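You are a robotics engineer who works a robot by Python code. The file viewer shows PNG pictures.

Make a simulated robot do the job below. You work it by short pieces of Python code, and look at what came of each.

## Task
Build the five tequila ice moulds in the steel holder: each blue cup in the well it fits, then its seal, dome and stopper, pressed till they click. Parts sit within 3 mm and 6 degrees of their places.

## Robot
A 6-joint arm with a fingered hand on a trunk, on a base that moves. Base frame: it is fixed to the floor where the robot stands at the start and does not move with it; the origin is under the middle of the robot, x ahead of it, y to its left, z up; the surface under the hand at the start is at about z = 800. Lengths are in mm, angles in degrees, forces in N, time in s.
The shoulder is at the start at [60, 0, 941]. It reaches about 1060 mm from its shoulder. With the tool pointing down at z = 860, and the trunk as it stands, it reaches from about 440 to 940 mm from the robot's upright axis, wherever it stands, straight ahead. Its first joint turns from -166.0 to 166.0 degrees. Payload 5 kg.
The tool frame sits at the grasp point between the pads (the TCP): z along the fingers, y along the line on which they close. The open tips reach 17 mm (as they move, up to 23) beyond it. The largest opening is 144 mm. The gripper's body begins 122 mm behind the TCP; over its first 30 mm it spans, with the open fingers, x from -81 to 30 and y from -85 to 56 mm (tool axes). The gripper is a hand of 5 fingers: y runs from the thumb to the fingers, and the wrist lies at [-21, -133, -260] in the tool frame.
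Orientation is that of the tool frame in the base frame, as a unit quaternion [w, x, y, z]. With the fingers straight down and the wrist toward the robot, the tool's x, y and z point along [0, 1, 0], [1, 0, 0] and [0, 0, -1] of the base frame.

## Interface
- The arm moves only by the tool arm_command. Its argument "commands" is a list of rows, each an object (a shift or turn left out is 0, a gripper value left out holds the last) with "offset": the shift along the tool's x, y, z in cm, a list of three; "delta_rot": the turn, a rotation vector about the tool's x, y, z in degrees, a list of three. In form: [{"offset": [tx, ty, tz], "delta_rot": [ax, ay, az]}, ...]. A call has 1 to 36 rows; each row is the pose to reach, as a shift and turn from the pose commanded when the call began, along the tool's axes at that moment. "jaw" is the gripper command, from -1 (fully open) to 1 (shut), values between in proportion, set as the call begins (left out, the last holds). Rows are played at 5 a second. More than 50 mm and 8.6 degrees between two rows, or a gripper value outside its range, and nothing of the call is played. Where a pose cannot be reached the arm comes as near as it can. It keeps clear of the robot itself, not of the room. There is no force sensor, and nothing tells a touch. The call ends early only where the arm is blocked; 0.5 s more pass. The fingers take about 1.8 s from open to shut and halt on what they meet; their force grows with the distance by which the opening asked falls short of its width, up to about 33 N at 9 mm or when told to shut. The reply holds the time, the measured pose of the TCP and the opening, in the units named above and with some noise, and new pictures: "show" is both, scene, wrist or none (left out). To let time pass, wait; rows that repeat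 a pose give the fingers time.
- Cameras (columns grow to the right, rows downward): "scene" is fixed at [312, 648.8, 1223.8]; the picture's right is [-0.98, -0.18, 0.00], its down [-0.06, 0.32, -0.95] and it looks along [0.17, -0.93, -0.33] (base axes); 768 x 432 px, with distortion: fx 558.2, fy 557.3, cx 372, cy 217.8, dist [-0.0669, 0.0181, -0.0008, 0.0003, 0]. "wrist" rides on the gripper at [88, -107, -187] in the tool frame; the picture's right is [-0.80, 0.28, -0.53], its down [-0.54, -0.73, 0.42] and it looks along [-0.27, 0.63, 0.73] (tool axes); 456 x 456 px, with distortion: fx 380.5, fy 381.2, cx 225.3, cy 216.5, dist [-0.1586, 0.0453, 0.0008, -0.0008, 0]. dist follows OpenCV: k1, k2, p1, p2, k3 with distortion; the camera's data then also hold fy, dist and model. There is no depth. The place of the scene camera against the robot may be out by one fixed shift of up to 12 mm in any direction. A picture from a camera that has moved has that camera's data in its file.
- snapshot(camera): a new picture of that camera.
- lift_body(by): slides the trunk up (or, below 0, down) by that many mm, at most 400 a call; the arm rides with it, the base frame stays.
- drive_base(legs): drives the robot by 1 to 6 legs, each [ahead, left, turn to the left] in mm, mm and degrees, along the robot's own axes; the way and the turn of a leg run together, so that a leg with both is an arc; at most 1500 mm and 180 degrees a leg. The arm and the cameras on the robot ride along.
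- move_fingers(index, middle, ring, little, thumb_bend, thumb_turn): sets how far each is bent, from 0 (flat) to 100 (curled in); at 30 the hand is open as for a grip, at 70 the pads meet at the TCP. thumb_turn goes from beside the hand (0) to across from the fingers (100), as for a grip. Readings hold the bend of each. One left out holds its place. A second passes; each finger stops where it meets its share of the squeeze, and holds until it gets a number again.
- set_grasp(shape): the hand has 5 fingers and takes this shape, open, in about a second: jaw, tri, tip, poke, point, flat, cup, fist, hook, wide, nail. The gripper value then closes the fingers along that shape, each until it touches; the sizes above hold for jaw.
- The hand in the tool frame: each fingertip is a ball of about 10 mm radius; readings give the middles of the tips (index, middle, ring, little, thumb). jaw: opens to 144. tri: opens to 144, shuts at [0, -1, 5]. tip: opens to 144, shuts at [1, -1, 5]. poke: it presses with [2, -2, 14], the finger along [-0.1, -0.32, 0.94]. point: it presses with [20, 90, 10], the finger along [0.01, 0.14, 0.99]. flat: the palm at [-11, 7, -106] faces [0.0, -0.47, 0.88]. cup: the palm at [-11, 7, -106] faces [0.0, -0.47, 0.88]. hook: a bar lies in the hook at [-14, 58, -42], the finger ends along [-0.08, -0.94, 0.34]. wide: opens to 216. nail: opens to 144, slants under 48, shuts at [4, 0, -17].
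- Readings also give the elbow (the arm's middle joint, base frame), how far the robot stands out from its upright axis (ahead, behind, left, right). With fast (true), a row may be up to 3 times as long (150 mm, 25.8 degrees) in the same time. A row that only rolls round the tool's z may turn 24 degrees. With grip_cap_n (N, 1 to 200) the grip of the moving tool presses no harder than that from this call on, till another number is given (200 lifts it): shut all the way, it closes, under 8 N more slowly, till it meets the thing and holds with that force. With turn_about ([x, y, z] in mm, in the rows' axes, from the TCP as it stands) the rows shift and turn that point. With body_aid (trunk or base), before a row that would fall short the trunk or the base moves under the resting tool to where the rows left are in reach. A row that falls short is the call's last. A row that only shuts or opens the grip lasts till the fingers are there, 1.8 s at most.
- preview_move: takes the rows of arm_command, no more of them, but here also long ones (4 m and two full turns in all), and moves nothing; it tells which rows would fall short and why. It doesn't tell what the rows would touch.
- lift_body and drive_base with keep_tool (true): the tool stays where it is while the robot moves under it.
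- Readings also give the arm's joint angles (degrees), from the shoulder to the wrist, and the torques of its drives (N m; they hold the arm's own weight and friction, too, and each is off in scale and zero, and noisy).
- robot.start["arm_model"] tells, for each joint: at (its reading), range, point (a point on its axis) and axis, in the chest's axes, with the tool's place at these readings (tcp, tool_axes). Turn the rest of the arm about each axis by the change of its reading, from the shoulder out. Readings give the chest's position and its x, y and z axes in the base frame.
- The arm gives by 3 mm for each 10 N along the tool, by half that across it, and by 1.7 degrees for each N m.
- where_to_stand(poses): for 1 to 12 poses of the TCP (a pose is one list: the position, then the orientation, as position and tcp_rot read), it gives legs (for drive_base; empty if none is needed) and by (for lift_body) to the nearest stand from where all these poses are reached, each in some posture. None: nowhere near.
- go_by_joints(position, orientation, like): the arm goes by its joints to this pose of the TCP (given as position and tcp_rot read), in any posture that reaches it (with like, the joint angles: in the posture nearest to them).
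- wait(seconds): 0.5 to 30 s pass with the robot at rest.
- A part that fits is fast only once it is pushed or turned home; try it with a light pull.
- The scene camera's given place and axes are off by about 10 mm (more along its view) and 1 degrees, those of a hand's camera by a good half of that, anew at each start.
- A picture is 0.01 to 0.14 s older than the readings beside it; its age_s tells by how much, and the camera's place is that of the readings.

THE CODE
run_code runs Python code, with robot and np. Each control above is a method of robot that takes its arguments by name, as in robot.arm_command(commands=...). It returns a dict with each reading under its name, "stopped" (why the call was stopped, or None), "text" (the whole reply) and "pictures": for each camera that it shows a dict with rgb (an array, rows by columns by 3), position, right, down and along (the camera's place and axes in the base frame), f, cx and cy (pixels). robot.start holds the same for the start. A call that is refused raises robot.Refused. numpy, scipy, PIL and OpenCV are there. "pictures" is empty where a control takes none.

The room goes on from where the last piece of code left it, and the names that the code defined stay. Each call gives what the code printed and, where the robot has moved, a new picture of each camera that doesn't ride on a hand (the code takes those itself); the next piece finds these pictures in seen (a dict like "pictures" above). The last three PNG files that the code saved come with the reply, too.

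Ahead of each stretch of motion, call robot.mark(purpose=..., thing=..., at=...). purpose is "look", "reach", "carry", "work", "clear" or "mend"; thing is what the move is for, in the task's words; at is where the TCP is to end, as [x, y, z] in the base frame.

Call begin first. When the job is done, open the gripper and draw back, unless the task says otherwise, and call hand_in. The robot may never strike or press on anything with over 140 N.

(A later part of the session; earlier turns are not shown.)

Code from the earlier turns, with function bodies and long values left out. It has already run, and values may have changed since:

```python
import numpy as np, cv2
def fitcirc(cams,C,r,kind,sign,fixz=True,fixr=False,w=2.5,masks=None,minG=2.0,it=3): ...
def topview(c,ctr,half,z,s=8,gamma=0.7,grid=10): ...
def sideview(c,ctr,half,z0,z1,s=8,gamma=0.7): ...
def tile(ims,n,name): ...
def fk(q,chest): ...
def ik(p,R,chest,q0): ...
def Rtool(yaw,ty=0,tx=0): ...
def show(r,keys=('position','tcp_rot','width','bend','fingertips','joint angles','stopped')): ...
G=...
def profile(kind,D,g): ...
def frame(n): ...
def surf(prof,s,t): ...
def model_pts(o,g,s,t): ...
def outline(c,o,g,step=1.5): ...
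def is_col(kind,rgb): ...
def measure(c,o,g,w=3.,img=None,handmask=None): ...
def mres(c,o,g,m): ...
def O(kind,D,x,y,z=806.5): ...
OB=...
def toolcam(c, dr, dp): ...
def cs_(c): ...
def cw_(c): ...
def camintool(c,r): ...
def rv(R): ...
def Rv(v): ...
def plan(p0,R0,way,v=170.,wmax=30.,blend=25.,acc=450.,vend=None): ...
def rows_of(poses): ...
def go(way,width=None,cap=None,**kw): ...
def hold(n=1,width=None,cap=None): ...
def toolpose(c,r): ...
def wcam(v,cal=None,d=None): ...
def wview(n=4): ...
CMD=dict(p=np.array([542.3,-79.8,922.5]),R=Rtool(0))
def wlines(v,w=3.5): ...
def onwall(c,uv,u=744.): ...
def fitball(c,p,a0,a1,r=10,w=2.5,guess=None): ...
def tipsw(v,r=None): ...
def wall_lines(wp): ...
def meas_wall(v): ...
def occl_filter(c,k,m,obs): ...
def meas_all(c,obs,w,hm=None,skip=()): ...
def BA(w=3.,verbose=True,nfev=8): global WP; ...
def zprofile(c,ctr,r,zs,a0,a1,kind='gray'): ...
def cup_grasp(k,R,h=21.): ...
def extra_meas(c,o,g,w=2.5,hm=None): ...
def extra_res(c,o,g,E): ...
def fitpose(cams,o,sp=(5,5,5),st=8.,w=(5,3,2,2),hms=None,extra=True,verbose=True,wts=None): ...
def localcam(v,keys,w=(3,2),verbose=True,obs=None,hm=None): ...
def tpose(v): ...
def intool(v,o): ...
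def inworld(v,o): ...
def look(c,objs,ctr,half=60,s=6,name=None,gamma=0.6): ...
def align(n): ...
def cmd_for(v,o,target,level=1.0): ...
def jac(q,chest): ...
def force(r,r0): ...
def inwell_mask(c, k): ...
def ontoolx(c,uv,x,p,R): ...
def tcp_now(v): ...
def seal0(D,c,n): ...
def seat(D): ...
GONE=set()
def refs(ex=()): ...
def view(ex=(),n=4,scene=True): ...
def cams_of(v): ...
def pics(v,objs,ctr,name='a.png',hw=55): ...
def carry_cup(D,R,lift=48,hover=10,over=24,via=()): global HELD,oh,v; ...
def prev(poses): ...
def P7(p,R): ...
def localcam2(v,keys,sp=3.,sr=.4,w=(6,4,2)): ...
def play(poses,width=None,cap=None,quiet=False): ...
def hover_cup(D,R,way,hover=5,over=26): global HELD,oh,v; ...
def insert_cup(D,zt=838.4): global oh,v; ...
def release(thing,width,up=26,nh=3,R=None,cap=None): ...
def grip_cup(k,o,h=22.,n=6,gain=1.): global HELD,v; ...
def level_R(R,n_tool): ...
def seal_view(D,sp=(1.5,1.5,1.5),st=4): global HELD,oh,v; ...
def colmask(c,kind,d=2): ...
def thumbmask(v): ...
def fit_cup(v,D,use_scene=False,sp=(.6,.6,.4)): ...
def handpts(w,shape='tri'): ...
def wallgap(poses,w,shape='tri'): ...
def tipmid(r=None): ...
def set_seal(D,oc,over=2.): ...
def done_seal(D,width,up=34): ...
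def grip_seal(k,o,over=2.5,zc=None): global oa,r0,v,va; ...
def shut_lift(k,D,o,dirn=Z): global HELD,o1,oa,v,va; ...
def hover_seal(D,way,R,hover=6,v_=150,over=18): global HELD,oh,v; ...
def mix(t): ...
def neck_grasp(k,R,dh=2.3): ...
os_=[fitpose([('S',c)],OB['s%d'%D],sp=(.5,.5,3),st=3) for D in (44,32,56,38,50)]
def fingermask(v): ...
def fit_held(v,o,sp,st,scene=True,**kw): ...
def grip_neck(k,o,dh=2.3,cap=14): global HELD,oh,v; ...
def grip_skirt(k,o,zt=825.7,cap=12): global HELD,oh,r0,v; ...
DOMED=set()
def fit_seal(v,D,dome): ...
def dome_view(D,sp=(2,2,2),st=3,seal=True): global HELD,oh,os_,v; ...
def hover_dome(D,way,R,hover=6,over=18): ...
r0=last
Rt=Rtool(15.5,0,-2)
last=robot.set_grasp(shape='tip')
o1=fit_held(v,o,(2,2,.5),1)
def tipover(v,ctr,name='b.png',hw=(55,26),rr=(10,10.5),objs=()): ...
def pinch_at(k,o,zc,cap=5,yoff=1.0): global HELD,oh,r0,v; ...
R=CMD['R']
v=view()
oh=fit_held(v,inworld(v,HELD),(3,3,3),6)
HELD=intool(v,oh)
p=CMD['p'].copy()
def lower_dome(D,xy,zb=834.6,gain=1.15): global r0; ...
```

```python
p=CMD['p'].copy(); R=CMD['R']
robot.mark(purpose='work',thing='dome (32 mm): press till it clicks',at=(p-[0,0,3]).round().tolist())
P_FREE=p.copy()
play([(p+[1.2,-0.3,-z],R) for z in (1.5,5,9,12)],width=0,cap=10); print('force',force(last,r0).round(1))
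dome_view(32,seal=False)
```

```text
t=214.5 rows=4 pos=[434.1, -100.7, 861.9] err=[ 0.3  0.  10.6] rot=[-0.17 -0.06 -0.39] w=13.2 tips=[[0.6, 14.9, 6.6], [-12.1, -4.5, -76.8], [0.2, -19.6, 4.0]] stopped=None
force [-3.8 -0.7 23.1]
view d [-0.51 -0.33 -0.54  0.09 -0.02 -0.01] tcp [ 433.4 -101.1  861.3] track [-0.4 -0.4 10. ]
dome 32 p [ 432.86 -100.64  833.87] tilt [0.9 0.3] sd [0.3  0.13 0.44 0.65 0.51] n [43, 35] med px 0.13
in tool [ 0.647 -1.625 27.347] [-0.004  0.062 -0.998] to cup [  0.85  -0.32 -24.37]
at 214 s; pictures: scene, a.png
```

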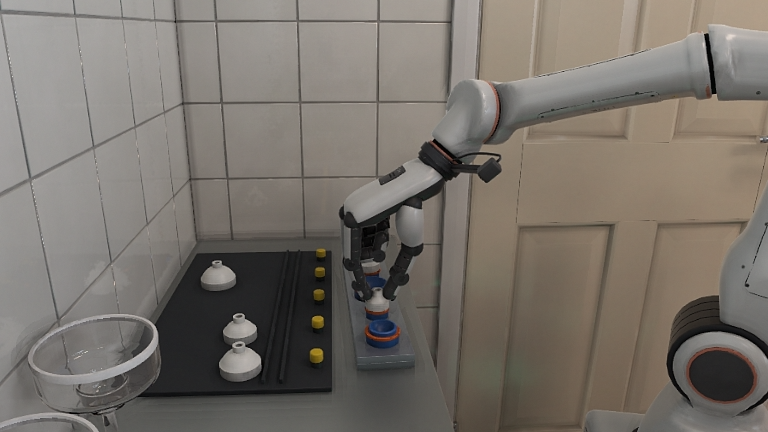

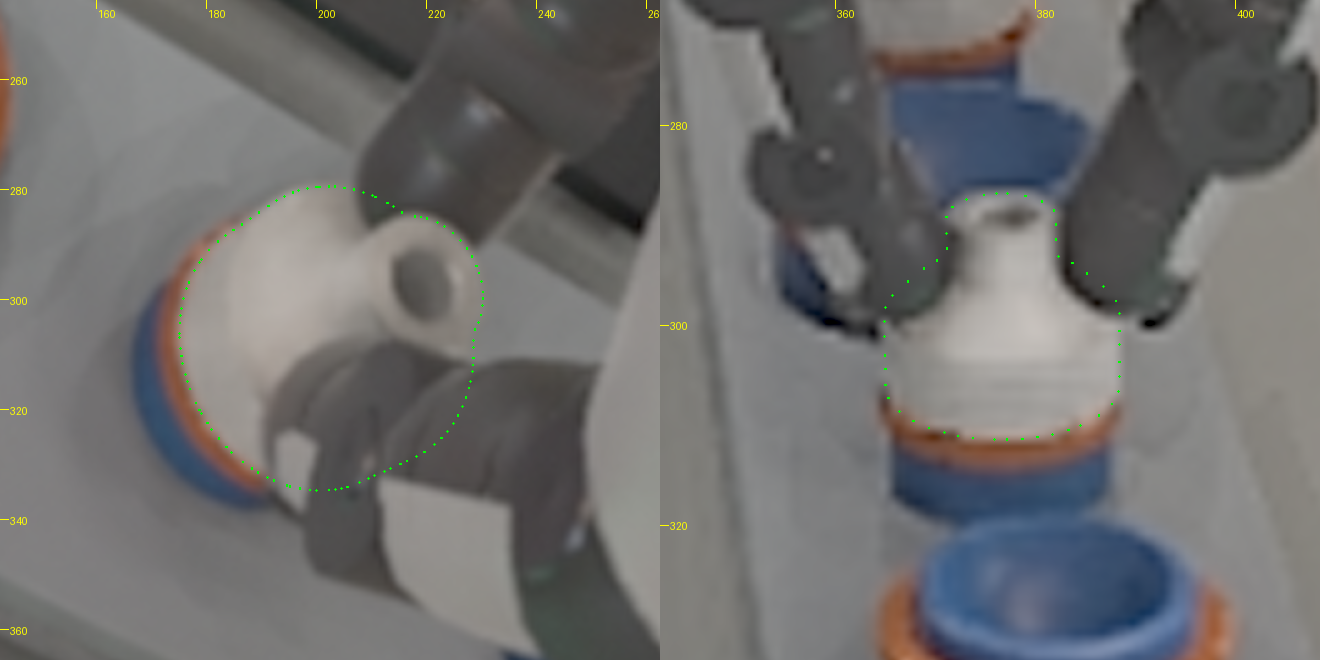

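```python
def pull_check(D,up):
    global os_
    p=CMD['p'].copy(); R=CMD['R']
    robot.mark(purpose='work',thing=f'dome ({D} mm): light pull to check the click',at=(tcp_now(v)+[0,0,4]).round().tolist())
    play([(p+[0,0,z*up],R) for z in (.45,.8,1)],width=0,cap=6); print('force',force(last,r0).round(1))
    dome_view(D,seal=True); print('dome over seal',round(oh['p'][2]-os_['p'][2],1))
pull_check(32,14.5)
```

```text
t=215.4 rows=3 pos=[432.8, -99.5, 864.1] err=[-1.   1.2 -1.7] rot=[ 0.01  0.37 -0.3 ] w=10.5 tips=[[1.8, 15.6, 6.0], [-13.1, -3.7, -78.0], [-0.4, -17.7, 4.2]] stopped=None
force [-1.1  0.2  1.2]
view d [-0.11 -0.73 -0.03  0.02 -0.03 -0.03] tcp [ 432.7 -100.4  864. ] track [-1.1  0.3 -1.8]
dome 32 p [ 432.77 -100.35  834.58] tilt [-0.3  0.8] sd [0.28 0.13 0.44 0.68 0.52] n [45, 38] med px 0.11
in tool [ 0.058 -1.072 29.418] [ 0.014  0.039 -0.999] to cup [  0.94  -0.61 -25.08]
seal 32 p [432.42 -99.68 829.99] tilt [-0.   0.1] sd [0.17 0.19 0.18 0.3  0.3 ] n [20, 68] med px 0.19
dome over seal 4.6
at 215 s; pictures: scene, a.png
```

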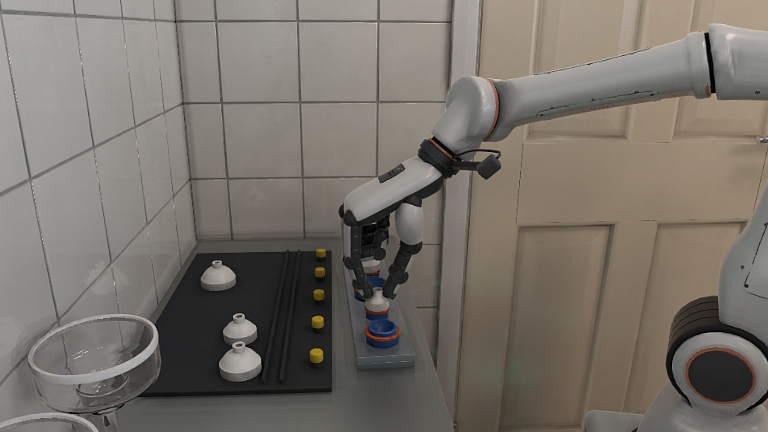

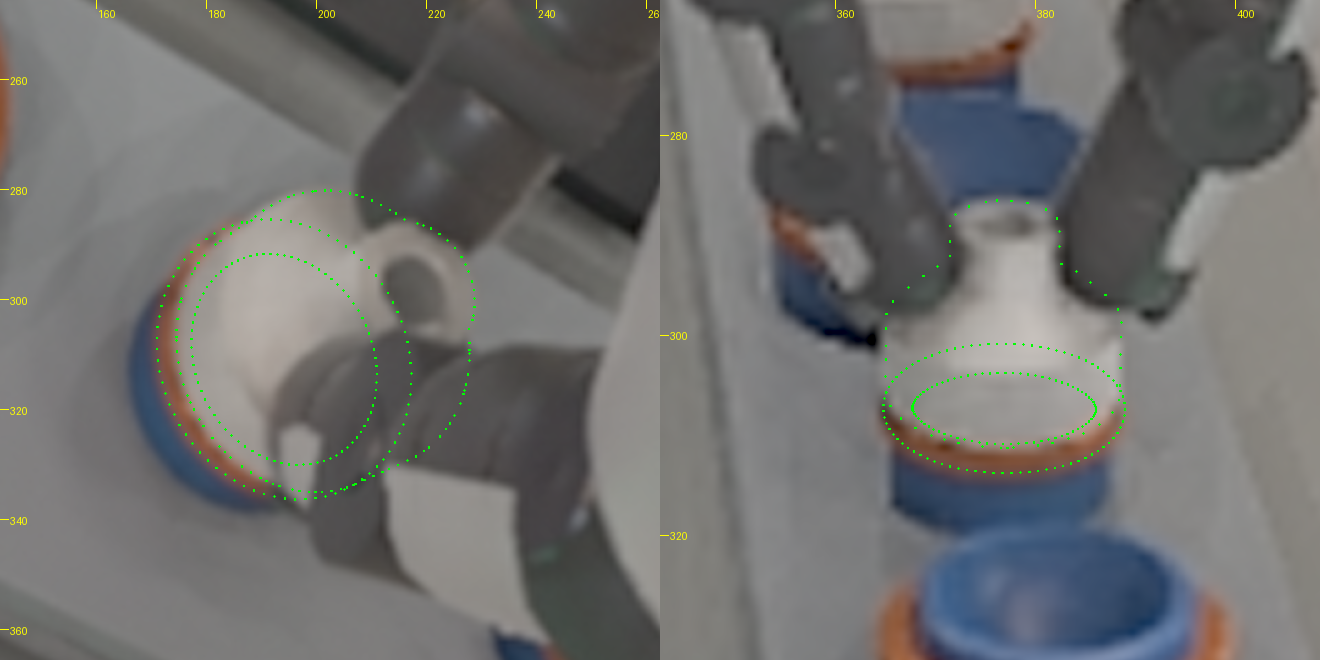

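```python
p=CMD['p'].copy(); R=CMD['R']
play([(p+[0,0,z],R) for z in (2,3.5)]); print('force',force(last,r0).round(1))
dome_view(32,seal=True); print('dome over seal',round(oh['p'][2]-os_['p'][2],1))
```

```text
t=216.2 rows=2 pos=[433.0, -98.6, 869.9] err=[-0.8  2.1  0.6] rot=[ 0.01  0.37 -0.3 ] w=9.7 tips=[[2.7, 12.6, 5.6], [-11.4, -3.4, -82.0], [-0.4, -17.7, 4.2]] stopped=None
force [-1.3  0.   0.2]
view d [-0.2  -1.08  0.01 -0.02 -0.05 -0.01] tcp [ 432.8 -100.3  869.9] track [-1.   0.5  0.6]
dome 32 p [ 433.02 -100.4   839.66] tilt [-0.2  0.9] sd [0.28 0.13 0.44 0.69 0.51] n [41, 38] med px 0.09
in tool [-0.149 -1.034 30.212] [ 0.014  0.04  -0.999] to cup [  0.69  -0.56 -30.16]
seal 32 p [ 435.03 -100.77  830.4 ] tilt [ 0.1 -0. ] sd [0.19 0.21 0.2  0.3  0.3 ] n [20, 36] med px 0.33
dome over seal 9.3
at 216 s; pictures: scene, a.png
```

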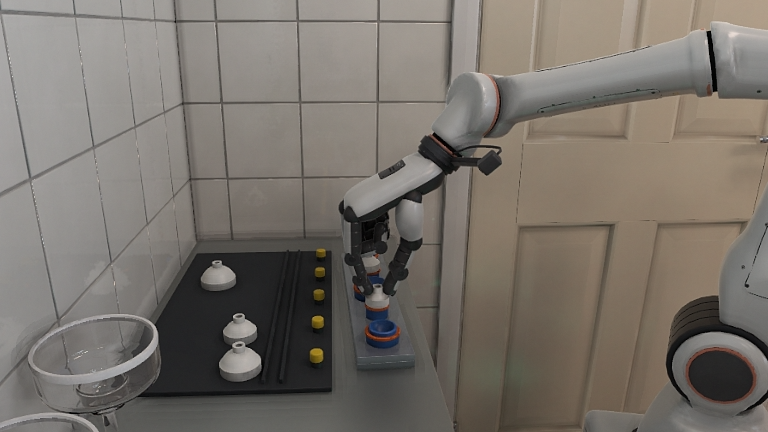

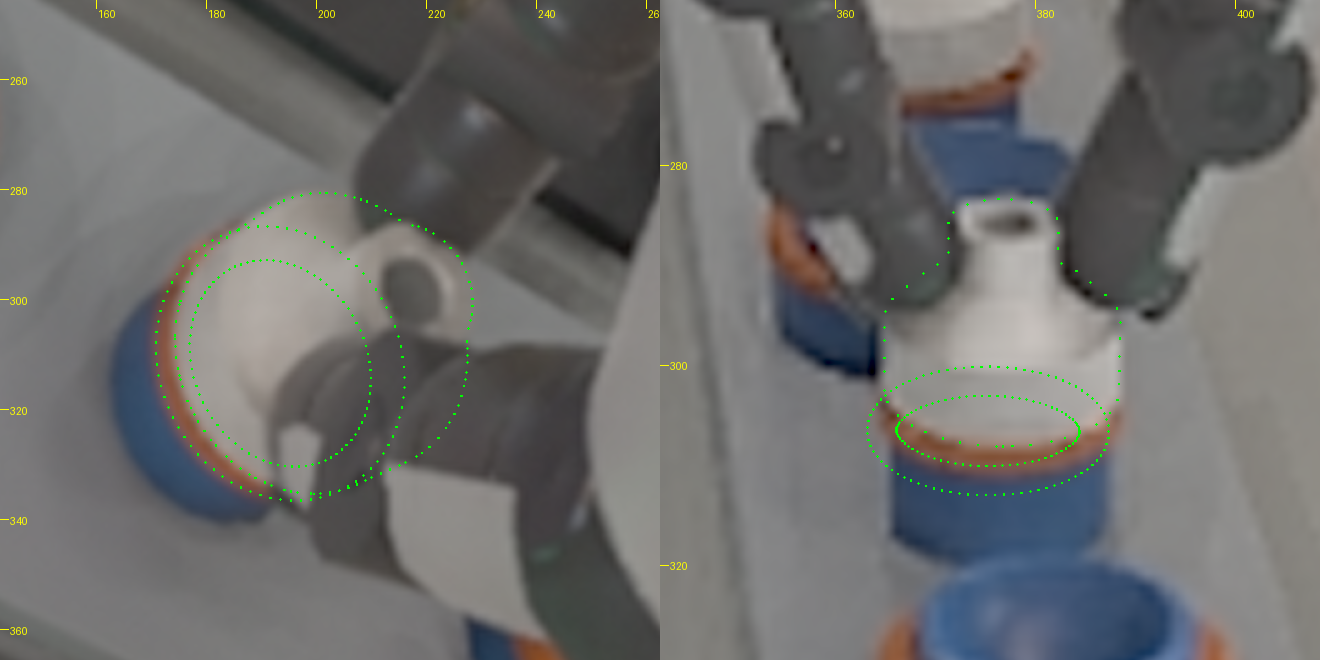

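```python
def reseat(D,extra=2.0):
    p=CMD['p'].copy(); R=CMD['R']; dz=oh['p'][2]-833.9+extra
    robot.mark(purpose='work',thing=f'mould ({D} mm): seat it again after the pull',at=(tcp_now(v)-[0,0,dz-extra]).round().tolist())
    play([(p-[0,0,z*dz],R) for z in (.4,.8,1)]); print('force',force(last,r0).round(1))
    dome_view(D,seal=False); OB['d%d'%D]=dict(oh); DOMED.add(D)
def leave_to(thing,nxt,o,zc,R=None,hover=17,w=32,up=27,zt=None,v_=190):
    """open, rise, and flow on to hover over the next part o (ball centres to end at zc)"""
    R=Rt if R is None else R; p=CMD['p'].copy(); R0=CMD['R']
    ph=np.r_[o['p'][:2],zc+hover]-R@np.array([0.2,0.3,5.0])+[0.9,-0.3,-0.7]
    robot.mark(purpose='clear',thing=thing,at=(p+[0,0,up]).round().tolist())
    way=[(p+[0,0,up+4],R0)]+([(np.r_[(p*.7+ph*.3)[:2],zt],R0)] if zt else [])+[(ph+[0,0,max(14,0.5*(max(p[2]+up,zt or 0)-ph[2]))],R),(ph,R)]
    ps=[(p+[0,0,.5],R0)]+plan(p+[0,0,.5],R0,way,v=v_,blend=16)
    n=next(i for i,(q,_) in enumerate(ps) if q[2]>p[2]+up-6)+1
    return ps,n,ph
reseat(32)
```

```text
t=217.1 rows=3 pos=[433.3, -101.1, 863.9] err=[-0.5 -0.4  2.4] rot=[ 0.03  0.21 -0.3 ] w=9.7 tips=[[2.1, 15.1, 6.7], [-12.3, -2.6, -83.5], [-0.4, -17.7, 4.2]] stopped=None
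force [ 1.1 -0.7  4.6]
view d [ 0.73  0.32  0.09  0.09 -0.01 -0.02] tcp [ 434.1 -100.9  863.8] track [ 0.3 -0.2  2.3]
dome 32 p [ 434.09 -100.67  834.07] tilt [0.3 0.3] sd [0.29 0.13 0.47 0.71 0.55] n [43, 36] med px 0.13
in tool [ 0.213 -1.139 29.699] [ 0.004  0.047 -0.999] to cup [ -0.38  -0.29 -24.57]
at 217 s; pictures: scene, a.png
```

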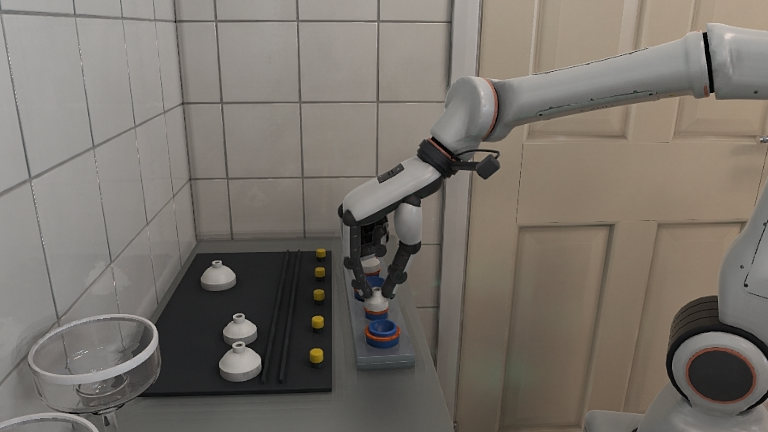

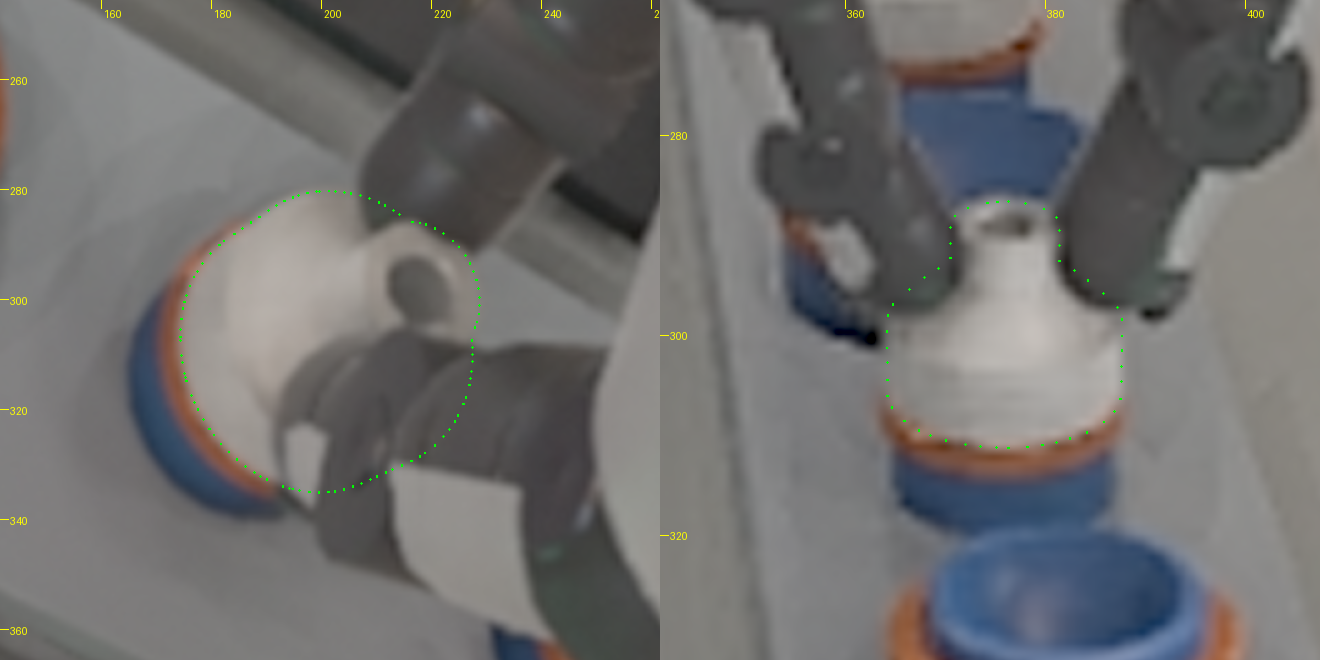

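```python
def neck_z(o): return o['p'][2]+o['D']/2+G['dome_h']-3.7
def hover_part(k,thing,zc,R=None,hover=17,via=(),ex=()):
    global v,o1
    R=Rt if R is None else R; o=OB[k]; p=CMD['p'].copy()
    ph=np.r_[o['p'][:2],zc+hover]-R@np.array([0.2,0.3,5.0])+[0.9,-0.3,-0.7]
    robot.mark(purpose='reach',thing=thing,at=(ph-[0,0,hover]).round().tolist())
    dirn=(p-ph)*[1,1,0]; dirn/=np.linalg.norm(dirn)
    way=list(via)+[(ph+8*dirn+[0,0,max(16,0.6*(p[2]-ph[2]))],R),(ph,R)]
    ps=plan(p,CMD['R'],way,v=190,blend=22); print('wall',wallgap(ps,32,'tip'))
    play(ps)
    v=view(ex=[k]+list(ex)); o1=fit_held(v,o,(2,2,.5),1); print(intool(v,o1)['p'],tipmid())
    pics(v,[o1],o1['p']+[0,0,22],hw=65)
release('dome (32 mm)',32,up=29,nh=2)
hover_part('d44','dome (44 mm)',neck_z(OB['d44']))
```

```text
t=219.3 rows=5 pos=[432.8, -98.9, 891.7] err=[-1.   1.8  1.2] rot=[ 0.03  0.21 -0.3 ] w=34.3 tips=[[0.4, 27.9, 6.2], [-12.6, -4.5, -66.8], [0.7, -27.6, 4.2]] stopped=None
wall (97.5, 7, 1)
t=222.0 rows=8 pos=[614.1, -19.9, 858.4] err=[-2.2  1.7  0.1] rot=[-0.13  0.18 -0.3 ] w=34.3 tips=[[0.4, 28.0, 4.5], [-12.6, -4.5, -66.8], [0.7, -27.6, 4.2]] stopped=None
view d [-0.69 -0.84 -1.08 -0.03  0.02 -0.13] tcp [613.5 -21.  857.2] track [-2.8  0.5 -1.1]
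dome 44 p [615.73 -21.06 807.54] tilt [-0.1  0.1] sd [0.18 0.1  0.27 0.29 0.33] n [93, 59] med px 0.12
[-0.544  0.587 49.708] [0.55 0.2  4.35]
at 222 s; pictures: scene, a.png
```

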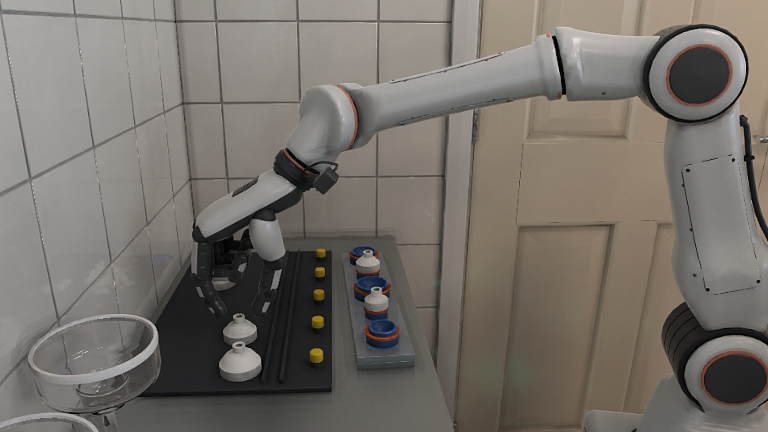

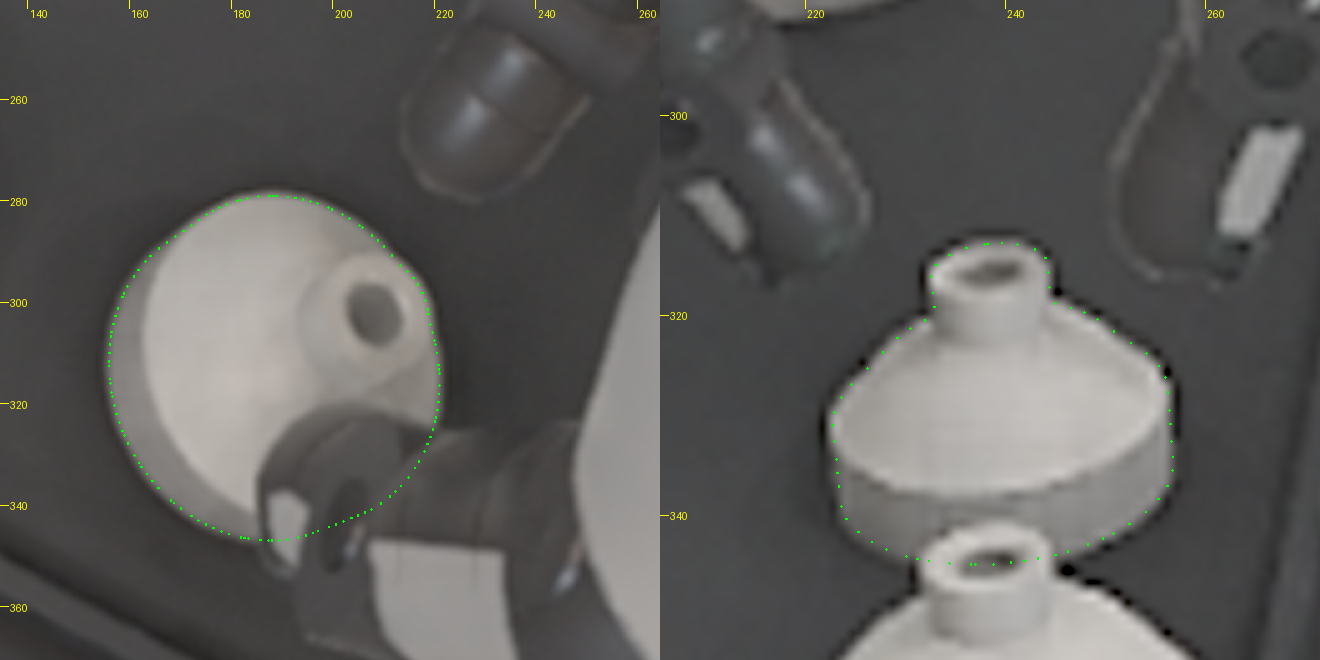

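```python
for D in (44,50,56): print(np.round(profile('dome',D,G),1).tolist())
MG=np.array([0.35,0.3,4.9])
def pinch_at(k,o,zc,cap=5,m=MG):
    global v,HELD,oh,r0
    R=CMD['R']; r0=last
    tg=np.r_[o['p'][:2],zc]-R@m; d=tg-tcp_now(v); print('move',d.round(1))
    p=CMD['p']+[d[0],d[1],0]
    play([(p+[0,0,z*d[2]],R) for z in (.2,.6,.9,1)]); print(force(last,r0).round(1))
    v=view(ex=[k],scene=False); o=fit_held(v,o,(1,1,.4),1,scene=False); tg=np.r_[o['p'][:2],zc]-R@m; e=tg-tcp_now(v); print('left',e.round(1))
    play([(CMD['p']+e*[.7,.7,.8],R)]*2,width=0,cap=cap); print(force(last,r0).round(1))
    v=view(ex=[k]); oh=fit_held(v,o,(2,2,.5),1.5); HELD=intool(v,oh); print(HELD['p'],HELD['n']); GONE.add(k)
pinch_at('d44',o1,neck_z(o1)+0.3)
tipover(v,oh['p']+[0,0,28],hw=(50,24),rr=(10,11))
```

```text
[[23.3, 0.0], [23.3, 11.6], [16.4, 19.3], [8.0, 25.2], [8.0, 33.2]]
[[26.3, 0.0], [26.3, 11.6], [18.1, 20.9], [8.0, 28.2], [8.0, 36.2]]
[[29.3, 0.0], [29.3, 11.6], [19.7, 22.6], [8.0, 31.2], [8.0, 39.2]]
move [  1.9  -0.5 -14.9]
t=223.0 rows=4 pos=[616.3, -21.4, 843.2] err=[-1.9  0.6 -0.1] rot=[-0.22  0.25 -0.23] w=34.3 tips=[[0.4, 28.0, 4.5], [-12.6, -4.5, -66.8], [0.7, -27.6, 4.2]] stopped=None
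[ 1.1 -0.2 -0.8]
view d [-0.48  0.42  0.78  0.07  0.02 -0.19] tcp [615.8 -21.1 843.6] track [-2.4  0.9  0.3]
dome 44 p [615.47 -20.96 807.57] tilt [0.1 0.1] sd [0.21 0.1  0.29 0.29 0.31] n [96] med px 0.1
left [-0.7 -0.3 -1.3]
t=223.9 rows=2 pos=[616.3, -20.5, 842.1] err=[-1.4  1.8 -0.2] rot=[-0.13  0.18 -0.23] w=17.9 tips=[[1.1, 18.2, 7.0], [-12.6, -4.5, -66.8], [0.3, -19.5, 4.4]] stopped=None
[ 1.   0.3 -0.8]
view d [-0.48 -0.71  0.28  0.03  0.02 -0.15] tcp [615.8 -21.5 842.6] track [-1.9  0.8  0.3]
dome 44 p [617.29 -20.45 807.43] tilt [0.1 0.2] sd [0.2  0.1  0.29 0.36 0.37] n [80, 49] med px 0.09
[ 0.62   0.635 35.212] [ 0.003  0.034 -0.999]
tips world [[633.3 -15.6 836.2]
 [597.  -26.2 837.6]]
at 224 s; pictures: scene, b.png
```

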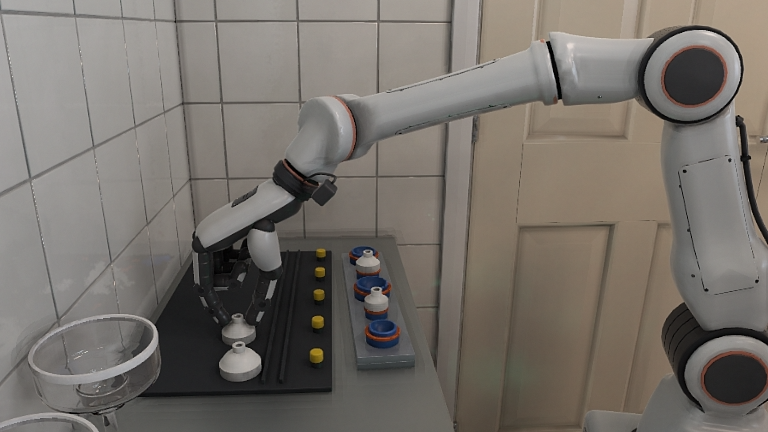

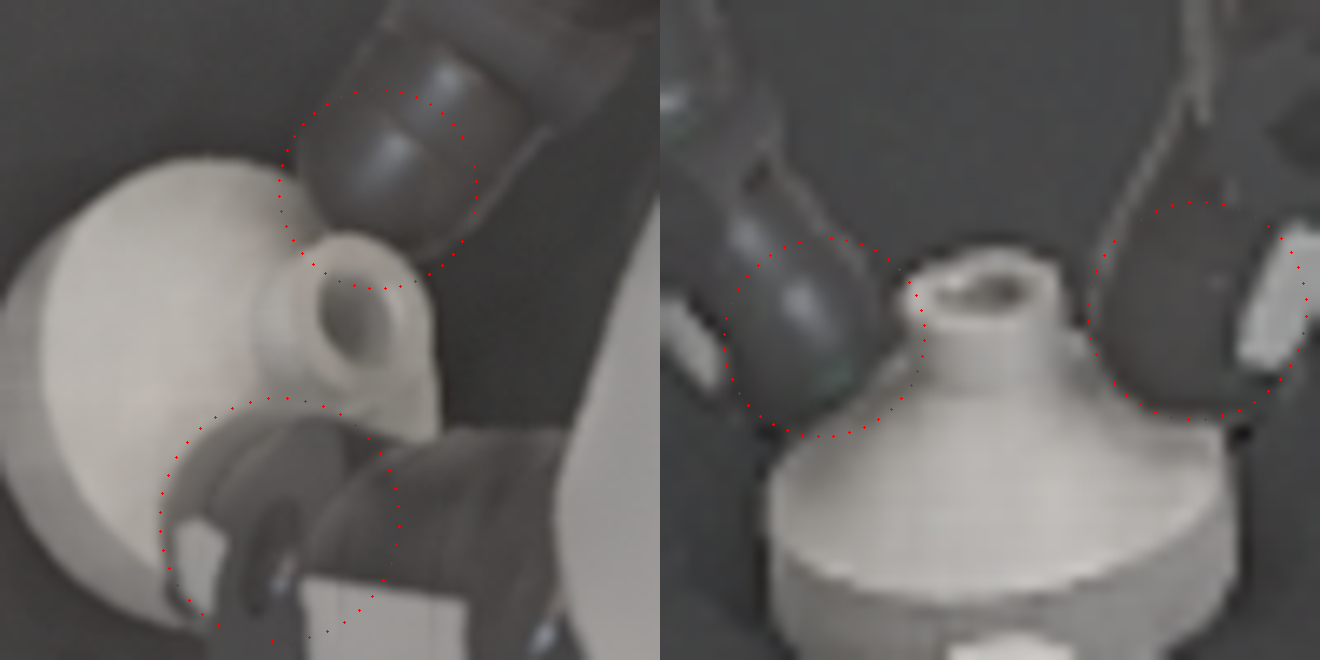

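```python
v=view(ex=['d44']); print(v['r']['time_s'],v['r']['width'],v['r']['fingertips']); oh=fit_held(v,oh,(2,2,.5),1.5); HELD=intool(v,oh); print(HELD['p'],HELD['n'],force(v['r'],r0))
tipover(v,oh['p']+[0,0,28],hw=(50,24),rr=(10,11))
```

```text
view d [-0.48 -0.71  0.27  0.04  0.02 -0.16] tcp [615.8 -21.5 842.6] track [-1.9  0.8  0.3]
223.9 17.9 [[1.1, 18.2, 7.0], [-12.6, -4.5, -66.8], [-36.1, -9.7, -77.5], [-50.8, -12.0, -88.3], [0.3, -19.5, 4.4]]
dome 44 p [617.29 -20.44 807.38] tilt [0.1 0.2] sd [0.2  0.1  0.29 0.37 0.37] n [79, 50] med px 0.12
[ 0.632  0.643 35.248] [ 0.002  0.033 -0.999] [ 0.987  0.31  -0.777]
tips world [[633.2 -15.6 836.2]
 [597.  -26.2 837.6]]
at 224 s; pictures: b.png
```

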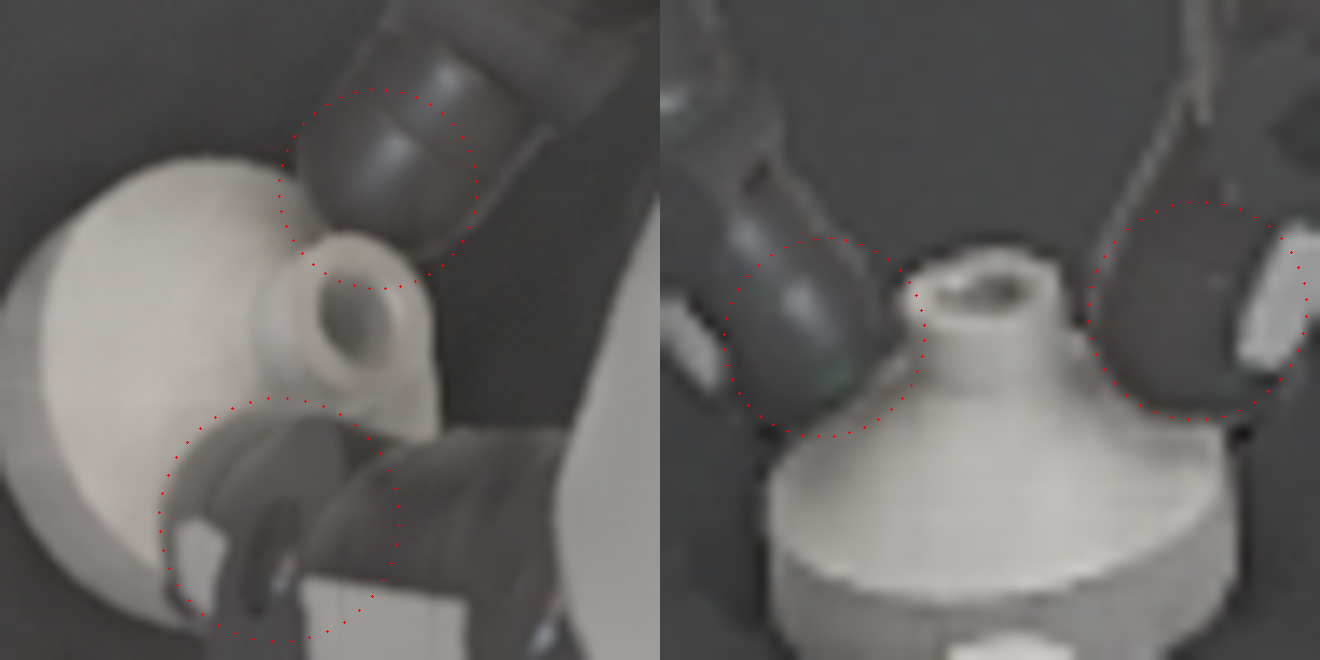

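```python
p=CMD['p'].copy(); R=CMD['R']
play([(p+[0,0,z],R) for z in (.4,.7,.7)],width=0,cap=6)
v=view(ex=['d44']); oh=fit_held(v,oh,(2,2,.5),1.5); HELD=intool(v,oh); print(HELD['p'],HELD['n'],force(v['r'],r0))
tipover(v,oh['p']+[0,0,28],hw=(50,24),rr=(10,11))
```

```text
t=225.0 rows=3 pos=[616.5, -20.9, 844.1] err=[-1.2  1.4  1.1] rot=[-0.13  0.18 -0.23] w=12.8 tips=[[0.4, 15.8, 5.7], [-12.9, -4.2, -76.6], [-0.7, -17.3, 3.6]] stopped=None
view d [ 0.08 -0.34  0.33  0.03  0.   -0.17] tcp [616.7 -21.3 844.3] track [-1.   1.   1.3]
dome 44 p [617.71 -20.08 807.5 ] tilt [-0.2  0. ] sd [0.19 0.1  0.31 0.4  0.38] n [75, 51] med px 0.14
[ 0.925  0.112 36.783] [ 0.001  0.029 -1.   ] [ 0.315 -0.057 -0.65 ]
tips world [[632.  -16.8 839.1]
 [600.3 -26.4 840.1]]
at 225 s; pictures: scene, b.png
```

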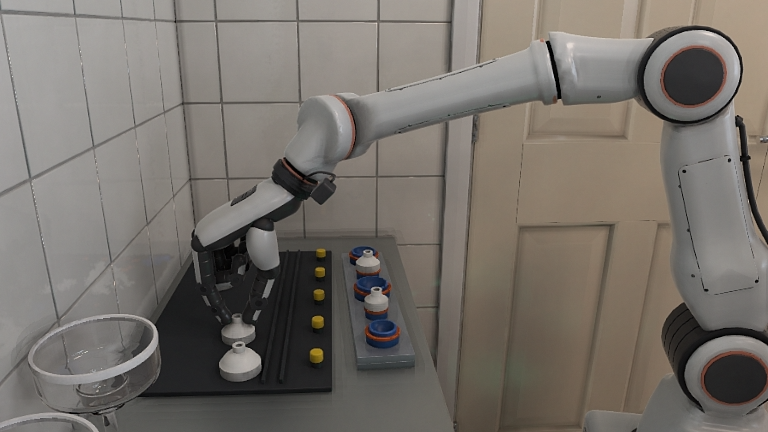

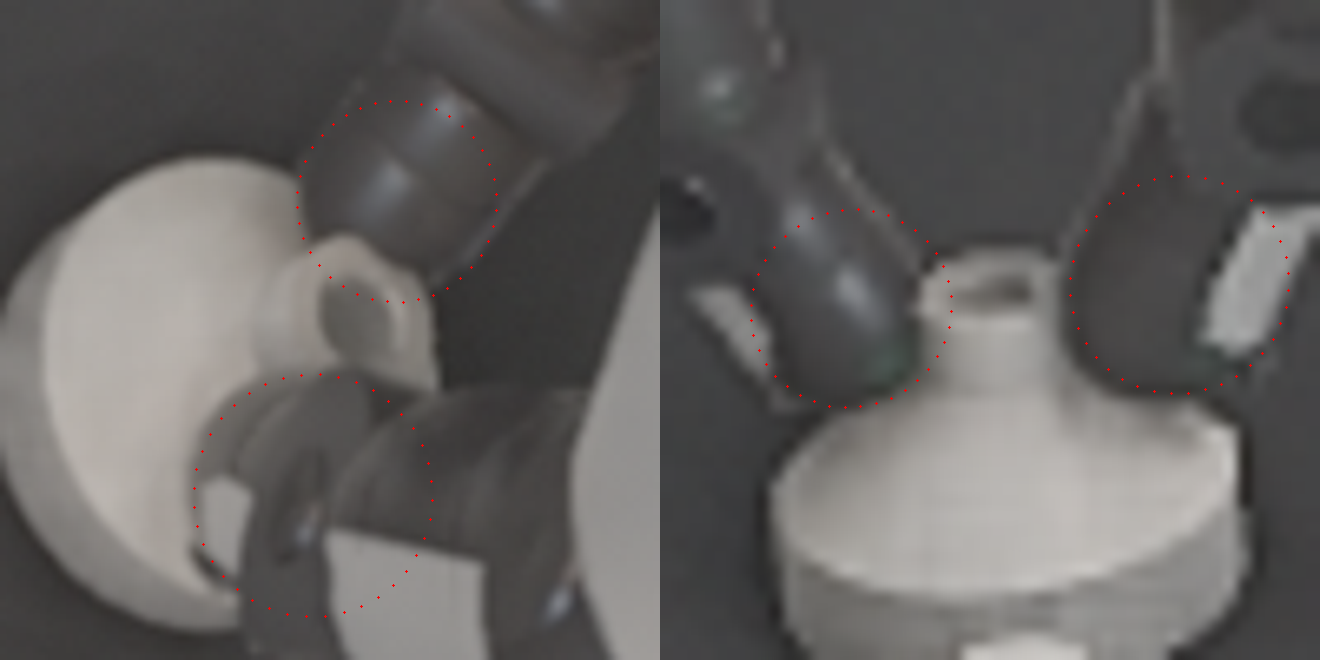

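```python
p=CMD['p'].copy(); R=CMD['R']
play([(p-[0,0,z],R) for z in (1.5,2.6,2.6)])
v=view(ex=['d44']); oh=fit_held(v,oh,(2,2,.5),1.5); HELD=intool(v,oh); print(HELD['p'],HELD['n'],force(v['r'],r0))
tipover(v,oh['p']+[0,0,28],hw=(50,24),rr=(10,11))
```

```text
t=225.7 rows=3 pos=[617.2, -21.1, 843.6] err=[-0.5  1.2  3.2] rot=[-0.18 -0.07 -0.23] w=12.8 tips=[[2.0, 16.2, 6.2], [-12.2, -2.1, -82.7], [-0.7, -17.3, 3.6]] stopped=None
view d [-0.73  0.12 -0.27  0.04  0.04 -0.18] tcp [616.2 -21.4 843.6] track [-1.5  0.9  3.2]
dome 44 p [617.23 -20.22 807.39] tilt [-0.1  0.2] sd [0.2  0.1  0.31 0.4  0.39] n [76, 49] med px 0.11
[ 0.875  0.064 36.235] [ 0.002  0.032 -0.999] [1.693 0.284 2.81 ]
tips world [[631.5 -15.2 838. ]
 [599.8 -26.5 839.4]]
at 226 s; pictures: scene, b.png
```

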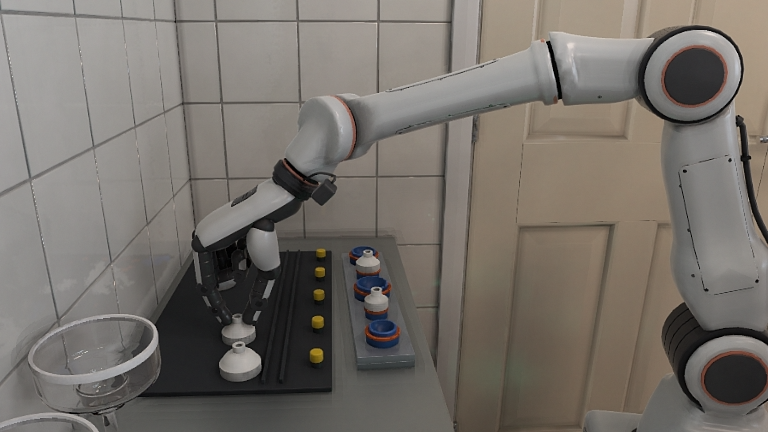

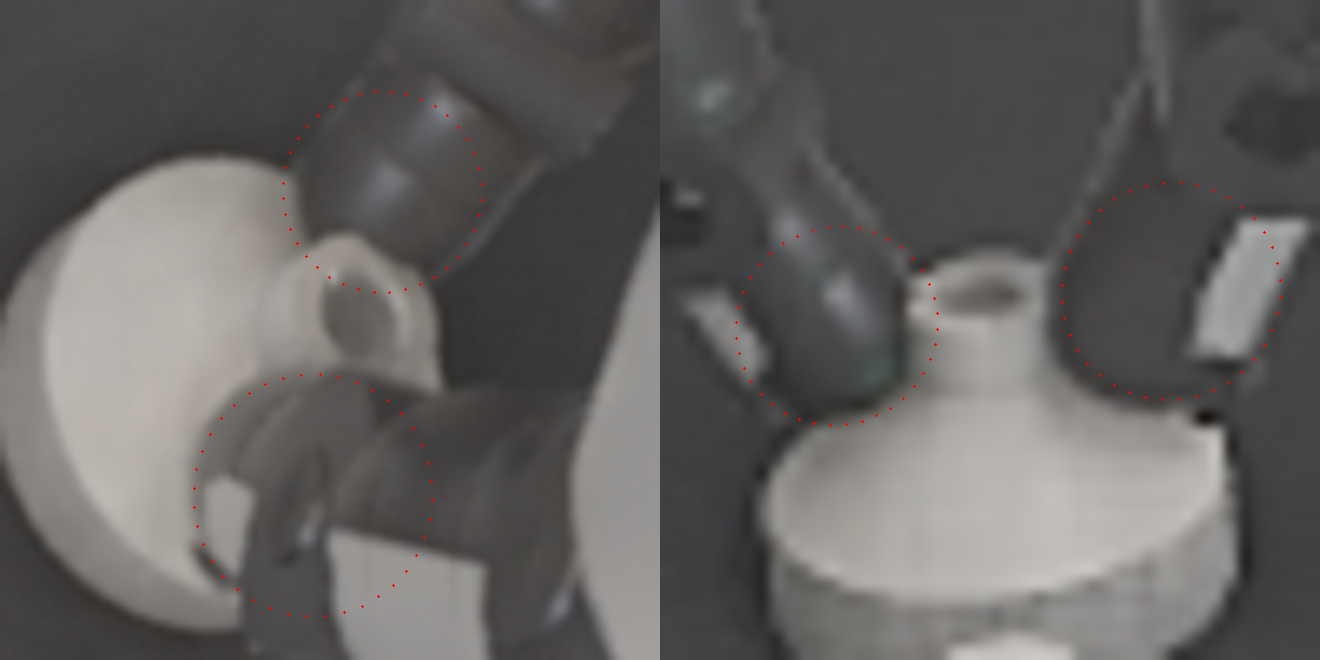

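```python
def lift_dome(D,zs=(3,8,16,26)):
    global v,oh,HELD
    p=CMD['p'].copy(); R=CMD['R']
    robot.mark(purpose='carry',thing=f'dome ({D} mm) to its cup',at=(OB['c%d'%D]['p']+[0,0,38+D/2]).round().tolist())
    play([(p+[0,0,z],R) for z in zs])
    v=view(); oh=fit_held(v,inworld(v,HELD),(3,3,3),6); HELD=intool(v,oh); print(HELD['p'],HELD['n'],'dh',round(4.9-(HELD['p'][2]-D/2-G['dome_h']),1))
    pics(v,[oh],oh['p']+[0,0,18],hw=55)
lift_dome(44,(3,8,14))
```

```text
t=226.7 rows=3 pos=[617.2, -22.5, 855.9] err=[-0.5 -0.2  1.5] rot=[-0.13  0.18 -0.23] w=12.7 tips=[[2.0, 16.2, 6.2], [-12.2, -2.1, -82.7], [0.9, -17.1, 4.1]] stopped=None
view d [-0.76  0.93 -0.42  0.04  0.02 -0.18] tcp [616.2 -22.1 855.4] track [-1.5  0.2  1.1]
dome 44 p [617.04 -20.7  818.46] tilt [0.4 0.1] sd [0.22 0.11 0.36 0.42 0.39] n [75, 60] med px 0.14
[ 1.136  0.025 37.006] [-0.001  0.039 -0.999] dh 1.1
at 227 s; pictures: scene, a.png
```

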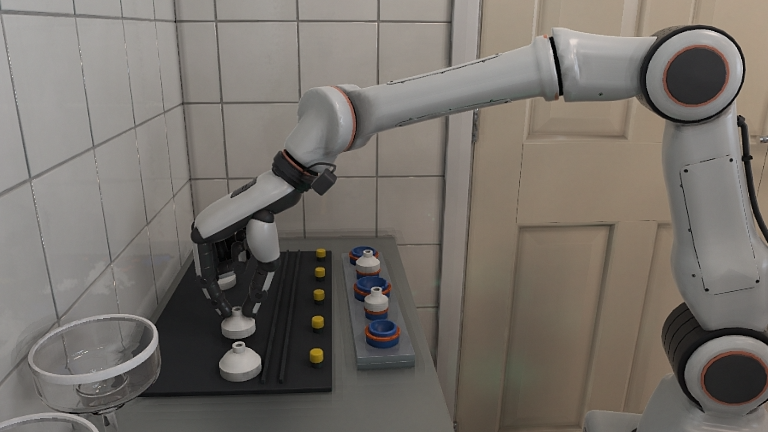

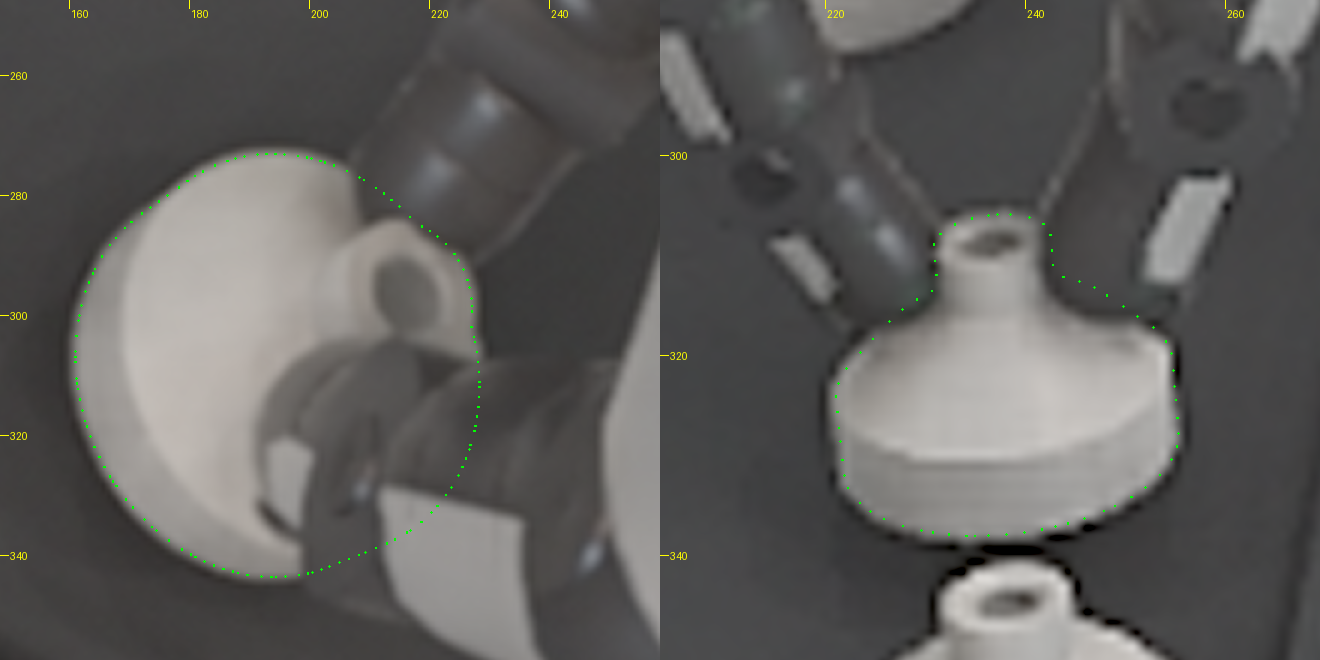

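```python
def hover_dome(D,way,R,hover=4,over=12,off=(0.3,0.3,-0.5),v_=190):
    c=OB['c%d'%D]; Rl=level_R(R,HELD['n']); tgt=c['p']+[0,0,29.6+hover]-Rl@HELD['p']+off
    robot.mark(purpose='carry',thing=f'dome ({D} mm) to its cup',at=(tgt-[0,0,9]).round().tolist())
    go(list(way)+[(tgt+[0,0,over],Rl),(tgt,Rl)],blend=20,v=v_,wmax=38)
    dome_view(D)
p=CMD['p'].copy()
hover_dome(44,[(p+[-25,0,34],CMD['R'])],CMD['R'])
```

```text
t=229.7 rows=9 pos=[413.8, -34.2, 882.8] err=[0.5 1.8 3.2] rot=[-0.14  0.42 -0.23] w=12.7 tips=[[2.0, 16.2, 6.2], [-12.2, -2.1, -82.7], [0.9, -17.1, 4.1]] stopped=None
view d [ 0.03 -0.99 -0.   -0.04 -0.01 -0.05] tcp [413.6 -35.2 882.2] track [0.4 0.8 2.7]
dome 44 p [414.13 -33.96 845.69] tilt [0.8 0.4] sd [0.19 0.1  0.34 0.47 0.4 ] n [71, 59] med px 0.09
in tool [ 1.123 -0.324 36.559] [ 0.002  0.046 -0.999] to cup [ -0.05  -0.88 -36.19]
seal 44 p [414.02 -34.36 830.16] tilt [-0.   0.1] sd [0.12 0.13 0.16 0.29 0.29] n [43, 99] med px 0.1
at 230 s; pictures: scene, a.png
```

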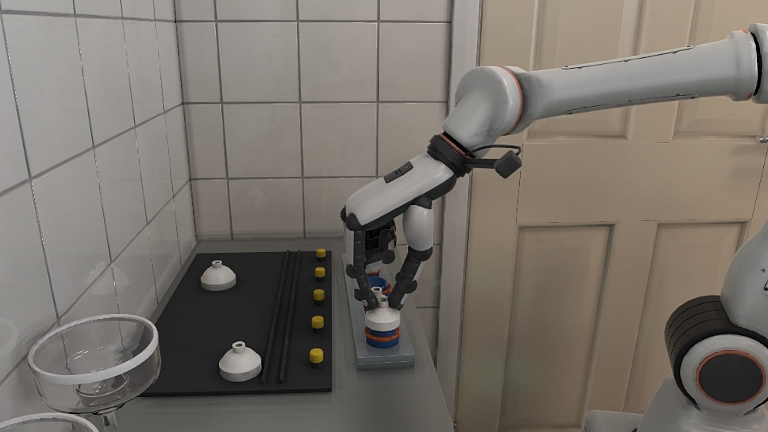

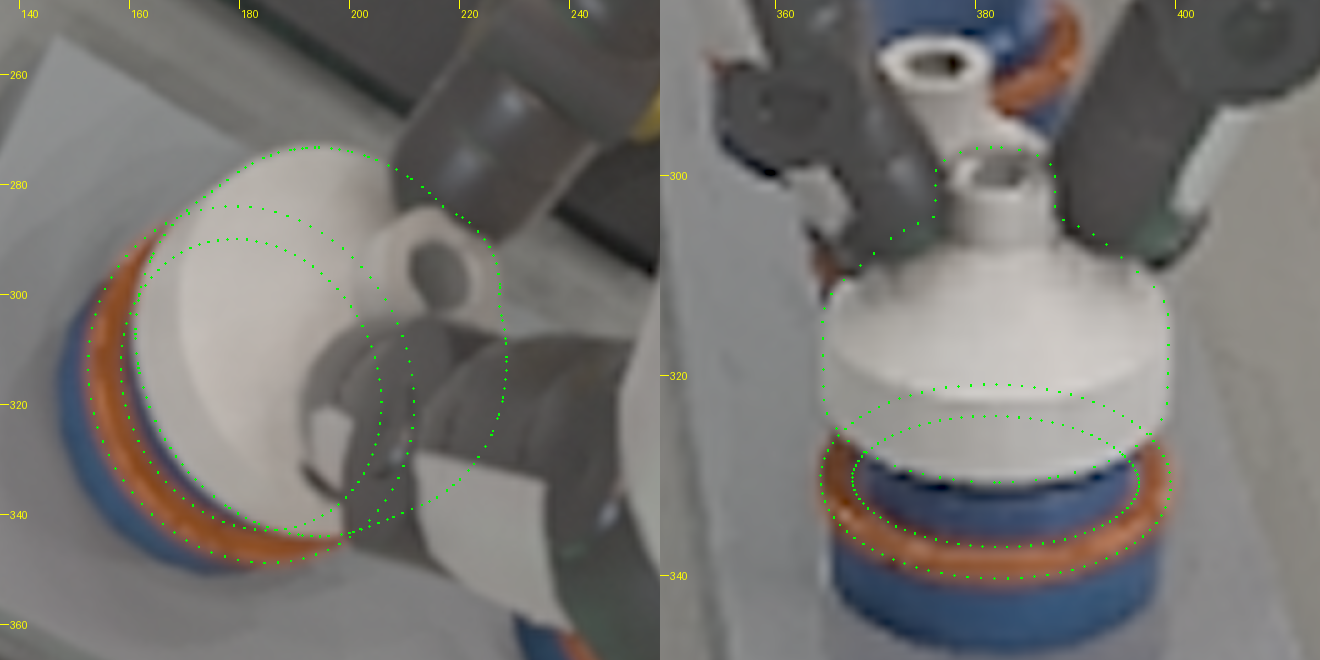

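```python
def lower_dome(D,xy,zb=834.6,trk=(-0.5,0.6,1.0)):
    global r0
    r0=last; R=CMD['R']; d=np.r_[xy,zb]-oh['p']+((tcp_now(v)-CMD['p'])-trk)*[.7,.7,1]; print('move',d.round(1))
    p=CMD['p']+[d[0],d[1],0]
    play([(p+[0,0,z*d[2]],R) for z in (.12,.4,.75,1)]); print('force',force(last,r0).round(1))
    dome_view(D,seal=False)
lower_dome(44,(414.05,-34.5))
```

```text
move [ 0.5 -0.4 -9.4]
t=231.0 rows=4 pos=[414.4, -35.3, 872.8] err=[0.6 1.1 2.6] rot=[-0.07 -0.06 -0.23] w=12.8 tips=[[2.0, 16.2, 6.2], [-12.2, -2.1, -82.7], [0.9, -17.1, 4.1]] stopped=None
force [-4.3  0.1  2.1]
view d [-0.72 -0.51 -0.51 -0.01  0.04 -0.01] tcp [413.8 -36.2 871.9] track [0.  0.2 1.8]
dome 44 p [414.62 -34.91 835.64] tilt [0.  0.5] sd [0.21 0.11 0.35 0.46 0.41] n [66, 54] med px 0.11
in tool [ 1.13  -0.331 36.3  ] [ 0.005  0.042 -0.999] to cup [ -0.54   0.06 -26.14]
at 231 s; pictures: scene, a.png
```

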